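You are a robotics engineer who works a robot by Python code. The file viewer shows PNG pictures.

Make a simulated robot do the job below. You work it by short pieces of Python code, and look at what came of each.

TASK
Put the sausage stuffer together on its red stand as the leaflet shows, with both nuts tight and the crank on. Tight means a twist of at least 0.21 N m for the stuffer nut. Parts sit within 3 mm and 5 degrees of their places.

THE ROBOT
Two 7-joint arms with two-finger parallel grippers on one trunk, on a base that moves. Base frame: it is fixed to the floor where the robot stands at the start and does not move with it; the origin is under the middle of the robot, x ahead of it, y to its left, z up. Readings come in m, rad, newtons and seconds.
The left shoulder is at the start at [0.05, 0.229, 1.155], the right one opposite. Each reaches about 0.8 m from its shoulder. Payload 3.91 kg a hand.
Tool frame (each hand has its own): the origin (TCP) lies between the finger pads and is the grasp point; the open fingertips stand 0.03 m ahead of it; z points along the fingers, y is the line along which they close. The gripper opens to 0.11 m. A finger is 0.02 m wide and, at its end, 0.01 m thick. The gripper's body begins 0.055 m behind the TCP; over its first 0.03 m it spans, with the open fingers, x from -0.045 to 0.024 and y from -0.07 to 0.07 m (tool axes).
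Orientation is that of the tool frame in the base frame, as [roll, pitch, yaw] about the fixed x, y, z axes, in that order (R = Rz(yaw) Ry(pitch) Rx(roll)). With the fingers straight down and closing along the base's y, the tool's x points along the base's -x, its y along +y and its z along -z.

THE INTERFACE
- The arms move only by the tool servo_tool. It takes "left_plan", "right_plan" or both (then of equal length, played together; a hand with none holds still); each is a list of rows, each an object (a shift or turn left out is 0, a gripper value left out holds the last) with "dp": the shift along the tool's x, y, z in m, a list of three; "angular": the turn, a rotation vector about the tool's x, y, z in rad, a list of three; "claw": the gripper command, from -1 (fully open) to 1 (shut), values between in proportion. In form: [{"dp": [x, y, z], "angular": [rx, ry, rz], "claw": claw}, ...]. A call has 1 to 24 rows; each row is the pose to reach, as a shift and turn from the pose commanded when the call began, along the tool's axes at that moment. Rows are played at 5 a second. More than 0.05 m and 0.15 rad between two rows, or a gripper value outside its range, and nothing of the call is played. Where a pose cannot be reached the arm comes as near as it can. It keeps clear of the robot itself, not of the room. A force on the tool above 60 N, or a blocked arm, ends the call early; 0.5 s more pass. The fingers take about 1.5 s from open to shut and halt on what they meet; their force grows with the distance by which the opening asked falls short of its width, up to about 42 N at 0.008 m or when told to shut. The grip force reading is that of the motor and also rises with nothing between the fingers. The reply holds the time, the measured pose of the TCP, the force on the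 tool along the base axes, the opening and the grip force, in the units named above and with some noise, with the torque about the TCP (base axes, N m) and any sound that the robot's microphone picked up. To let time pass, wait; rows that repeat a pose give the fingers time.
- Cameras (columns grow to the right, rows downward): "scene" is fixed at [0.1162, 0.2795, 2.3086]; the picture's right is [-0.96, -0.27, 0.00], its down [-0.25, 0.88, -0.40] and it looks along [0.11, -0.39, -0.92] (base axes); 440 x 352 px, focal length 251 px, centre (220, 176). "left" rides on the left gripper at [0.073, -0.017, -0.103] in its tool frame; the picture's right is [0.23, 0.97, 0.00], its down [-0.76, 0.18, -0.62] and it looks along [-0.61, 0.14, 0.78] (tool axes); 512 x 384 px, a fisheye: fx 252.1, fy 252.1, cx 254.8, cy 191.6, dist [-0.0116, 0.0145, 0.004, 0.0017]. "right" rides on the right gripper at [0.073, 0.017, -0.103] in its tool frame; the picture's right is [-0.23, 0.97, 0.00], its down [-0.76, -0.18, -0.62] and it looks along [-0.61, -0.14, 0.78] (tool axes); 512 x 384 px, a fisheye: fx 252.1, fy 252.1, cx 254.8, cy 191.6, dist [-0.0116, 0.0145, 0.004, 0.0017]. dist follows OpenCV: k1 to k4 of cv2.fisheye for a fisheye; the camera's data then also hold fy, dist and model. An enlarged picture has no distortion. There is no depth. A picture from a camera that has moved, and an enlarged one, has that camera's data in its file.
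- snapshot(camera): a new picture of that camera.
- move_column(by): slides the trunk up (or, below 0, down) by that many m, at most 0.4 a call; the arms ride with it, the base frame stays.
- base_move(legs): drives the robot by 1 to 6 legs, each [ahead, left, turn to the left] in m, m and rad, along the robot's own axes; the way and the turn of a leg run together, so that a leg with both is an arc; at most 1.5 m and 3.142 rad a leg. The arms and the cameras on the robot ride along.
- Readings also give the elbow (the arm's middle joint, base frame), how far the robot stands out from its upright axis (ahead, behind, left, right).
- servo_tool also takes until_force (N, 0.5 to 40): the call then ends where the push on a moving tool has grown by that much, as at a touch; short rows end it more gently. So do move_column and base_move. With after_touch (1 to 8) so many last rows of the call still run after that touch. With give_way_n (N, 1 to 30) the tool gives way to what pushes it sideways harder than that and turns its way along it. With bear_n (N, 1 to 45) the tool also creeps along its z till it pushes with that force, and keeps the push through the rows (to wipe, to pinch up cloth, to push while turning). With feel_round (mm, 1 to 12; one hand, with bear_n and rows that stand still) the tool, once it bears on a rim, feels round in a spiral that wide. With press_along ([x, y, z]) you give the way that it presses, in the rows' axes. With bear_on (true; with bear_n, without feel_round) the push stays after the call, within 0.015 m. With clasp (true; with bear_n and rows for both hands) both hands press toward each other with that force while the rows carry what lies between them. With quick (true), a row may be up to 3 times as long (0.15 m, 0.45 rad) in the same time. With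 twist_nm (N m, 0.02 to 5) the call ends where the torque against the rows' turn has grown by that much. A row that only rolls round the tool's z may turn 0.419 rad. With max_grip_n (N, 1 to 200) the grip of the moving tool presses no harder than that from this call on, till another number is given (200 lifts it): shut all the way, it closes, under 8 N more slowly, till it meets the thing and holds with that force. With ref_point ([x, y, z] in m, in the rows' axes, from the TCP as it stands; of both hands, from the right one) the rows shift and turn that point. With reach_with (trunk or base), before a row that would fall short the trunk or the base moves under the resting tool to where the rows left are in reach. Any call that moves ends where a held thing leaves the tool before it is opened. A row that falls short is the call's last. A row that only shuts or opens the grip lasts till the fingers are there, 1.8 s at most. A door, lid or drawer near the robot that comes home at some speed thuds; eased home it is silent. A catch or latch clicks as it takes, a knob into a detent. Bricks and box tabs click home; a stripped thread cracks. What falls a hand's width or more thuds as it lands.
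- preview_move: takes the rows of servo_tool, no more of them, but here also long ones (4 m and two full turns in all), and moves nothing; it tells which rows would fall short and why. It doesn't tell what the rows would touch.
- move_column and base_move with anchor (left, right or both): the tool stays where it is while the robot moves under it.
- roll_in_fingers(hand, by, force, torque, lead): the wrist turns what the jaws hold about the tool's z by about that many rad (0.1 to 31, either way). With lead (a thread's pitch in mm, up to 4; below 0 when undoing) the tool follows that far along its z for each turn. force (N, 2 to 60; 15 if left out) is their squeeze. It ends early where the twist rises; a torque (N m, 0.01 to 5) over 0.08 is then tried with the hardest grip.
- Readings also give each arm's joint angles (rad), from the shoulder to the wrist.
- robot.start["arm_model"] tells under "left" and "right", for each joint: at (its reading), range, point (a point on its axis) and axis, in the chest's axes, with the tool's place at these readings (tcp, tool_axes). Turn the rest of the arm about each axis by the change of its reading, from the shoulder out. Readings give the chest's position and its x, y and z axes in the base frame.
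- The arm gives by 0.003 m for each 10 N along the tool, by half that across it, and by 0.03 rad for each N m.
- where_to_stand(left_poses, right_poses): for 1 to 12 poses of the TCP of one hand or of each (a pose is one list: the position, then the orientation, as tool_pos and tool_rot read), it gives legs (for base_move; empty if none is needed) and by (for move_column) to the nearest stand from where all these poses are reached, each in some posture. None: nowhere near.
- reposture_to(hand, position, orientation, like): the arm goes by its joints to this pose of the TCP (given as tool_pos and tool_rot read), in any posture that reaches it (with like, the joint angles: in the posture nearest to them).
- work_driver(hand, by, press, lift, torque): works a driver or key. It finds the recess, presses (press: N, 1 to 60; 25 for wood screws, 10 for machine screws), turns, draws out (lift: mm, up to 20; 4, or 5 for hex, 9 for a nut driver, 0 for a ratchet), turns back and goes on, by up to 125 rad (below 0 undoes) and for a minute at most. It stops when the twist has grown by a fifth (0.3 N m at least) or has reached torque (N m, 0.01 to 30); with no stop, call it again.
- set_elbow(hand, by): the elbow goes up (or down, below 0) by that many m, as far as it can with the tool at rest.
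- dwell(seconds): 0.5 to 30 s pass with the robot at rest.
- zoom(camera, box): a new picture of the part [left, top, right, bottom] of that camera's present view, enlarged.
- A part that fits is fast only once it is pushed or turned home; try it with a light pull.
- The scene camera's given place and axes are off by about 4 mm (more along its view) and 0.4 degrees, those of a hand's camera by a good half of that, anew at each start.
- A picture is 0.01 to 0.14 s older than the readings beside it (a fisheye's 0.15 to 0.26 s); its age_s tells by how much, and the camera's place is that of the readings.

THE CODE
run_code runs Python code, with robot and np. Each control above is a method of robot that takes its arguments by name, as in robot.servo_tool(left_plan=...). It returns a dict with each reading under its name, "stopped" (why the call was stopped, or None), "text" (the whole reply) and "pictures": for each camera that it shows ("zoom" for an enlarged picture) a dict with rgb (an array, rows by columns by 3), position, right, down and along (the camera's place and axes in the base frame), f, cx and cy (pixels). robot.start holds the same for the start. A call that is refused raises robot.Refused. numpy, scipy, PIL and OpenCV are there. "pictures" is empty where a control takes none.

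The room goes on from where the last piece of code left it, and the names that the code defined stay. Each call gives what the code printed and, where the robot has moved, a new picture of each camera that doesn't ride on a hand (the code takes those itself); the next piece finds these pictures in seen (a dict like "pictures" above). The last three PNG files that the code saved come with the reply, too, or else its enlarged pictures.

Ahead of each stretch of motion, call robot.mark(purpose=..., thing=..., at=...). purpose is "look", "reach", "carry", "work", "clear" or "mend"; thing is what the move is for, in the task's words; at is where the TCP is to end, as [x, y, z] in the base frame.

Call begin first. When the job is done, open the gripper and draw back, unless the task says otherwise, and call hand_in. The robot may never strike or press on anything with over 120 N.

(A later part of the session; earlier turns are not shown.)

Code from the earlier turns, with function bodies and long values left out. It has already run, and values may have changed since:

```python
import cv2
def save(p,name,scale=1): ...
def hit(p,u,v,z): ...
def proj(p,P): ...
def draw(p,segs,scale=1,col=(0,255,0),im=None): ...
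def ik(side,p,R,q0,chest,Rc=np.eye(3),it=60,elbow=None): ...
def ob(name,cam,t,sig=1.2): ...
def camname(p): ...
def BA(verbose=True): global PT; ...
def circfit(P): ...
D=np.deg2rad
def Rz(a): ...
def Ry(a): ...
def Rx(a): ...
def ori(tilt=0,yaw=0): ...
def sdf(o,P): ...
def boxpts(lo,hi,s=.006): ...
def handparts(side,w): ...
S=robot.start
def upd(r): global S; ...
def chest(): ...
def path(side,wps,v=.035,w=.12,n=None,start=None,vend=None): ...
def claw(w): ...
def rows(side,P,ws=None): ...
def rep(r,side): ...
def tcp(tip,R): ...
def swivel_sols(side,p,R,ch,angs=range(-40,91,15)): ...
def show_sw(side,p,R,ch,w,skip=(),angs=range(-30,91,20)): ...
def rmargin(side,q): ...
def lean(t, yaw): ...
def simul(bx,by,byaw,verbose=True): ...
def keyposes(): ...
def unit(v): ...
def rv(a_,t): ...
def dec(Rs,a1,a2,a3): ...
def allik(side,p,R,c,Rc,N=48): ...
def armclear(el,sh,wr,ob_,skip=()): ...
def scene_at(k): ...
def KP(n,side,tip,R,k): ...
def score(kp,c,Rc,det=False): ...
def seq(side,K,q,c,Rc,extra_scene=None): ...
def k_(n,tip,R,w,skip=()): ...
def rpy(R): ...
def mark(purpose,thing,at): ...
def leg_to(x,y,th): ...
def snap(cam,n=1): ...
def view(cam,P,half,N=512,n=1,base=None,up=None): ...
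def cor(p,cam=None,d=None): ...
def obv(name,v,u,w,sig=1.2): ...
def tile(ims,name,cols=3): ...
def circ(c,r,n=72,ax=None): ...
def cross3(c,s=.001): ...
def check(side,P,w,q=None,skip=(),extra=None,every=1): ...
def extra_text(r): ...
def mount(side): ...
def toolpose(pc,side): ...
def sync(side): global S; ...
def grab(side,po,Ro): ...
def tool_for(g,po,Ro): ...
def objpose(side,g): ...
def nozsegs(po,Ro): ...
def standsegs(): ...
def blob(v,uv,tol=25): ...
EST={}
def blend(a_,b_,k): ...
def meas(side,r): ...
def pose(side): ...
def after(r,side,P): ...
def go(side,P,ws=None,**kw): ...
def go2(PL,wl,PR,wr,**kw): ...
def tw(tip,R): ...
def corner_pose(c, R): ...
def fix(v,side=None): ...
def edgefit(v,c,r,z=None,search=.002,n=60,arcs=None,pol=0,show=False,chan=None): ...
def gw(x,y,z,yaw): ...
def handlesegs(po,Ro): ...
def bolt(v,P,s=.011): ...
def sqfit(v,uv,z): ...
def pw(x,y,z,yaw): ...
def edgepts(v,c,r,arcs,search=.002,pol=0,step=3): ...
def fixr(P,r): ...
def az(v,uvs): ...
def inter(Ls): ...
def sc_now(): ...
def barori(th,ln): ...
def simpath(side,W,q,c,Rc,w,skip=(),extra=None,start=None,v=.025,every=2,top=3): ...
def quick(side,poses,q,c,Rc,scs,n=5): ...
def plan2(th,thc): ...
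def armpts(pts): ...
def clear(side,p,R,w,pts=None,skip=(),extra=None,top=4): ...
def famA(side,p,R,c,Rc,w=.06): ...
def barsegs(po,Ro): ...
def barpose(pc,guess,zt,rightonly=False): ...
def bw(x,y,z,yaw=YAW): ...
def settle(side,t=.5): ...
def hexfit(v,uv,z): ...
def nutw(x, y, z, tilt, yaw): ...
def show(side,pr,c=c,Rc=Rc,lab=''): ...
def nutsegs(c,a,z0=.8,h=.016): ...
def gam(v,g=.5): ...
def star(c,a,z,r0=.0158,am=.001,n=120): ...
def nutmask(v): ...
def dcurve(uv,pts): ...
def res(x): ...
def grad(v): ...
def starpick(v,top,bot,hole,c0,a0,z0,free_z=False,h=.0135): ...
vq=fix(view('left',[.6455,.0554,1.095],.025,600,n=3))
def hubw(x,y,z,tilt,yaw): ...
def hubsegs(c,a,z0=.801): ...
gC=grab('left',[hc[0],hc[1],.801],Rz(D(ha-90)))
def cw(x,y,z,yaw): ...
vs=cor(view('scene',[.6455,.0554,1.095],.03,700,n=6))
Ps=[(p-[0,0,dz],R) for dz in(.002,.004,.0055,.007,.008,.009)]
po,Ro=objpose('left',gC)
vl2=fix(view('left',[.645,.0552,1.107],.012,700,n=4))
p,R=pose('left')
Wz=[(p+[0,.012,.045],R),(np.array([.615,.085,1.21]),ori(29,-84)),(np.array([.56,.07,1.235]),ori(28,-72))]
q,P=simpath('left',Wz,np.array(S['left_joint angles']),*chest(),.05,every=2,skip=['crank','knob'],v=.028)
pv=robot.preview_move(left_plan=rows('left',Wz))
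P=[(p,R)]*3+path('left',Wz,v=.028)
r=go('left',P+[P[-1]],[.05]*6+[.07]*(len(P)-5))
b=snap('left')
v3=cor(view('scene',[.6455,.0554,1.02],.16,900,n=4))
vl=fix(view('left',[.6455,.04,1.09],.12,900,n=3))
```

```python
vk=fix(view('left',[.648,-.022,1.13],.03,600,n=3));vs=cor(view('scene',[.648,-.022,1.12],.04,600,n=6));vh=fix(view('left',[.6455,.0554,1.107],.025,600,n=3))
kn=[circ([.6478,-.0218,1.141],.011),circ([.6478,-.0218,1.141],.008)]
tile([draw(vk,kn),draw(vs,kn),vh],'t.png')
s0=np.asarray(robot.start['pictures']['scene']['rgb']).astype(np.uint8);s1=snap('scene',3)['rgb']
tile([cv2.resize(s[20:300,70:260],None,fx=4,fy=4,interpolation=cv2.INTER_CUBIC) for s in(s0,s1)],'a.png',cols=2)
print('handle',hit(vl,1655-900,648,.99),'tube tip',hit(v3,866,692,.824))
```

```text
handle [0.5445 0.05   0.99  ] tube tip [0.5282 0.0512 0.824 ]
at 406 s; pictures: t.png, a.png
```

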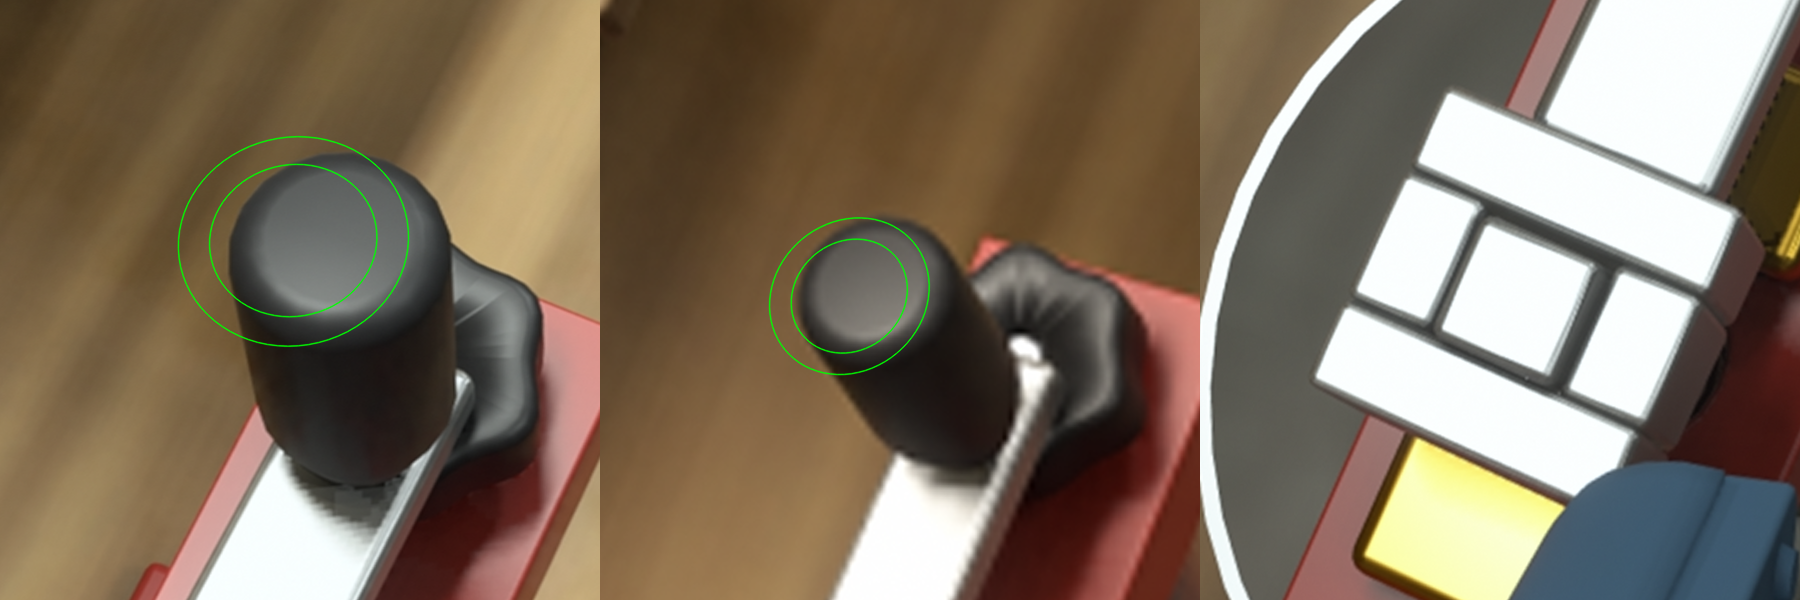

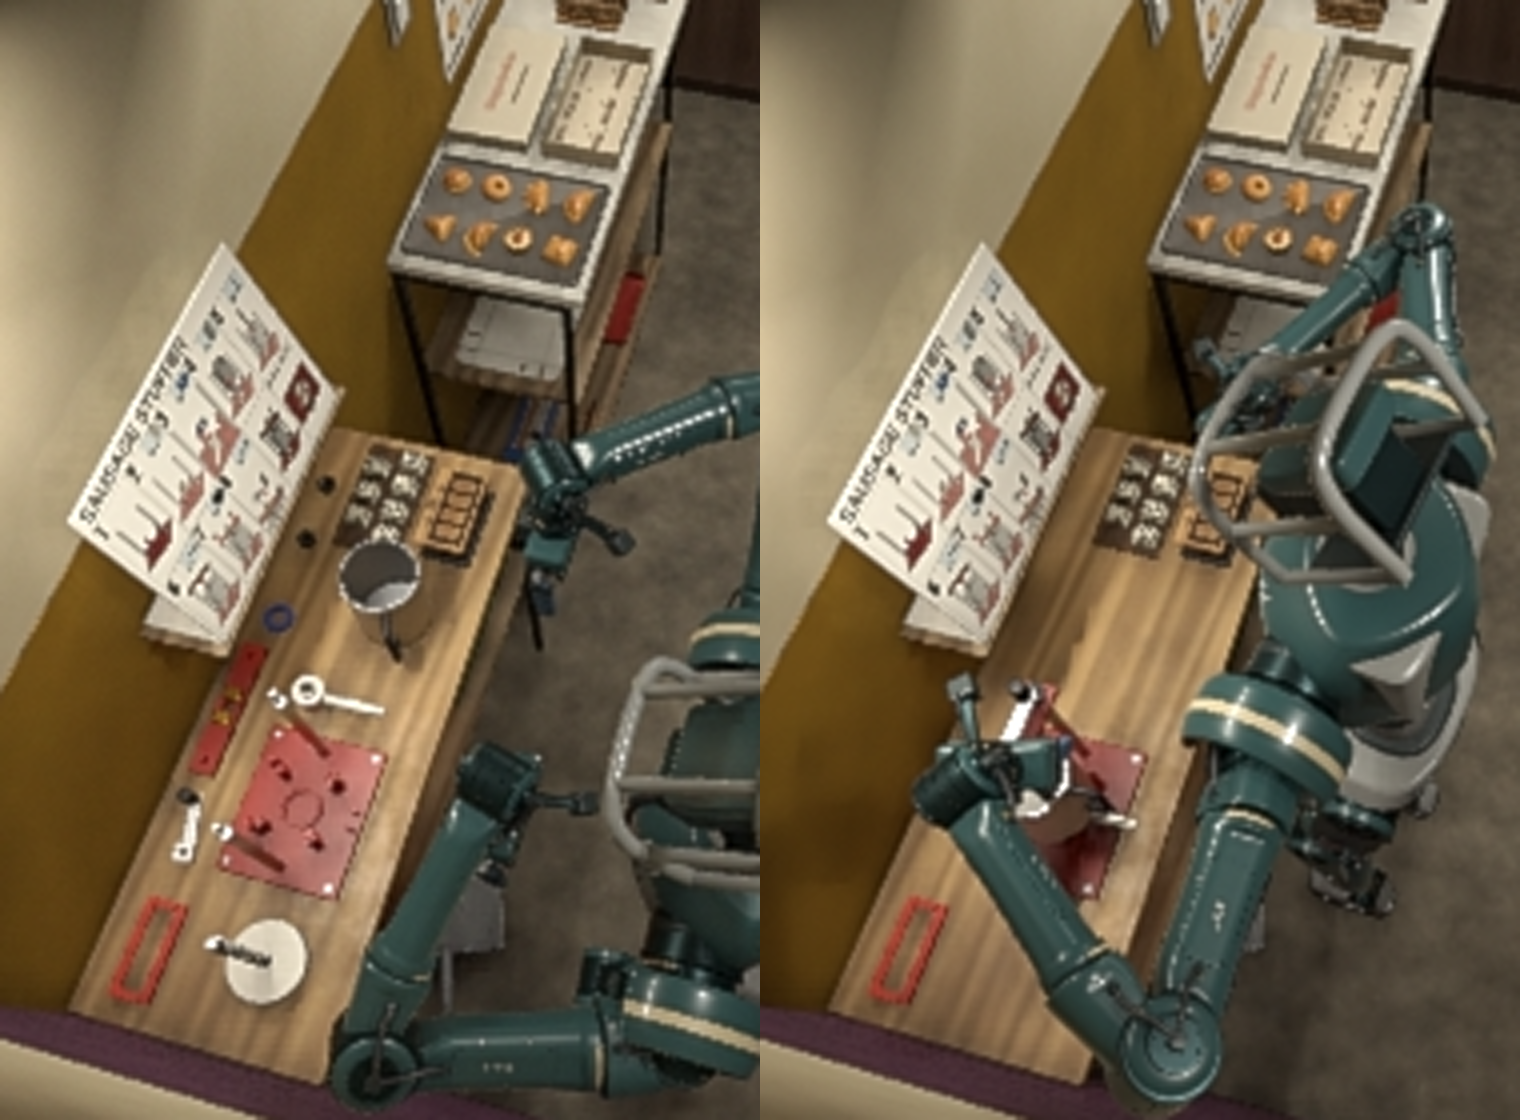

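```python
EST['left']=meas('left',S)
print('hub',sqfit(vh,[(1448-1200,89),(1739-1200,209),(1604-1200,513),(1313-1200,381)],1.107))
print('bar edge',np.degrees(np.arctan2(*(hit(vl,1571-900,194,1.066)-hit(vl,1404-900,548,1.066))[[1,0]])))
k=hit(vs,866-600,287,1.139);print('knob top by scene at z 1.139',k,' at 1.141',hit(vs,866-600,287,1.141),' at 1.136',hit(vs,866-600,287,1.136))
# level crank: knob top 0.0774 out and 0.052 up from the hub's bottom; sag a moves it out and down
for a in(0,1,2,3,4,5):
    z=1.089+.052*np.cos(D(a))-.0774*np.sin(D(a));yy=.0554-(.0774*np.cos(D(a))+.043*np.sin(D(a)));h_=hit(vs,866-600,287,z);print(a,round(z,4),round(yy,4),np.round(h_,4))
```

```text
hub (array([0.643 , 0.0549, 1.107 ]), np.float64(1.2886468112082776), array([0.0266, 0.027 , 0.027 , 0.0268]))
bar edge -89.55210569946377
knob top by scene at z 1.139 [ 0.6469 -0.0241  1.139 ]  at 1.141 [ 0.646  -0.0236  1.141 ]  at 1.136 [ 0.6483 -0.0249  1.136 ]
0 1.141 -0.022 [ 0.646  -0.0236  1.141 ]
1 1.1396 -0.0227 [ 0.6466 -0.0239  1.1396]
2 1.1383 -0.0235 [ 0.6472 -0.0243  1.1383]
3 1.1369 -0.0241 [ 0.6479 -0.0247  1.1369]
4 1.1355 -0.0248 [ 0.6485 -0.025   1.1355]
5 1.1341 -0.0255 [ 0.6491 -0.0254  1.1341]
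at 406 s; pictures: none, as the robot has not moved
```

```python
v4=cor(view('scene',[.6455,.03,1.09],.08,700,n=6))
im=v4['rgb'].copy();cv2.drawMarker(im,(357,90),(0,255,0),cv2.MARKER_CROSS,10,1)
vk2=fix(view('left',[.647,.0,1.11],.06,700,n=3))
tile([im,vk2],'t.png',cols=2)
k0=hit(v4,357,90,1.141);print(k0)
for a in(0,2,4):
    print(a,proj(v4,k0+[0,-.043*np.sin(D(a)),-.0774*np.sin(D(a))]))
```

```text
[ 0.6485 -0.0226  1.141 ]
0 [[357.0028  90.0014]]
2 [[363.2251  88.271 ]]
4 [[369.4144  86.5499]]
at 406 s; pictures: t.png
```

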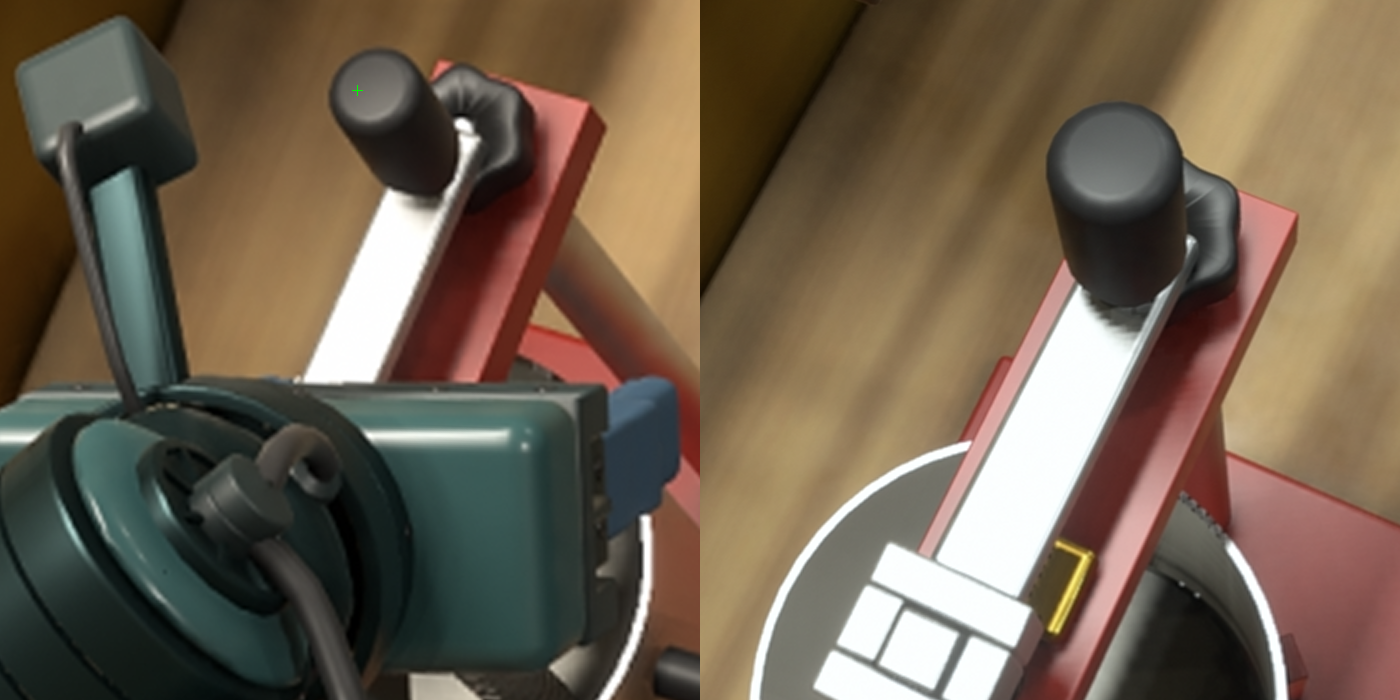

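Request:
hand_in()

```text
Handed in.
```

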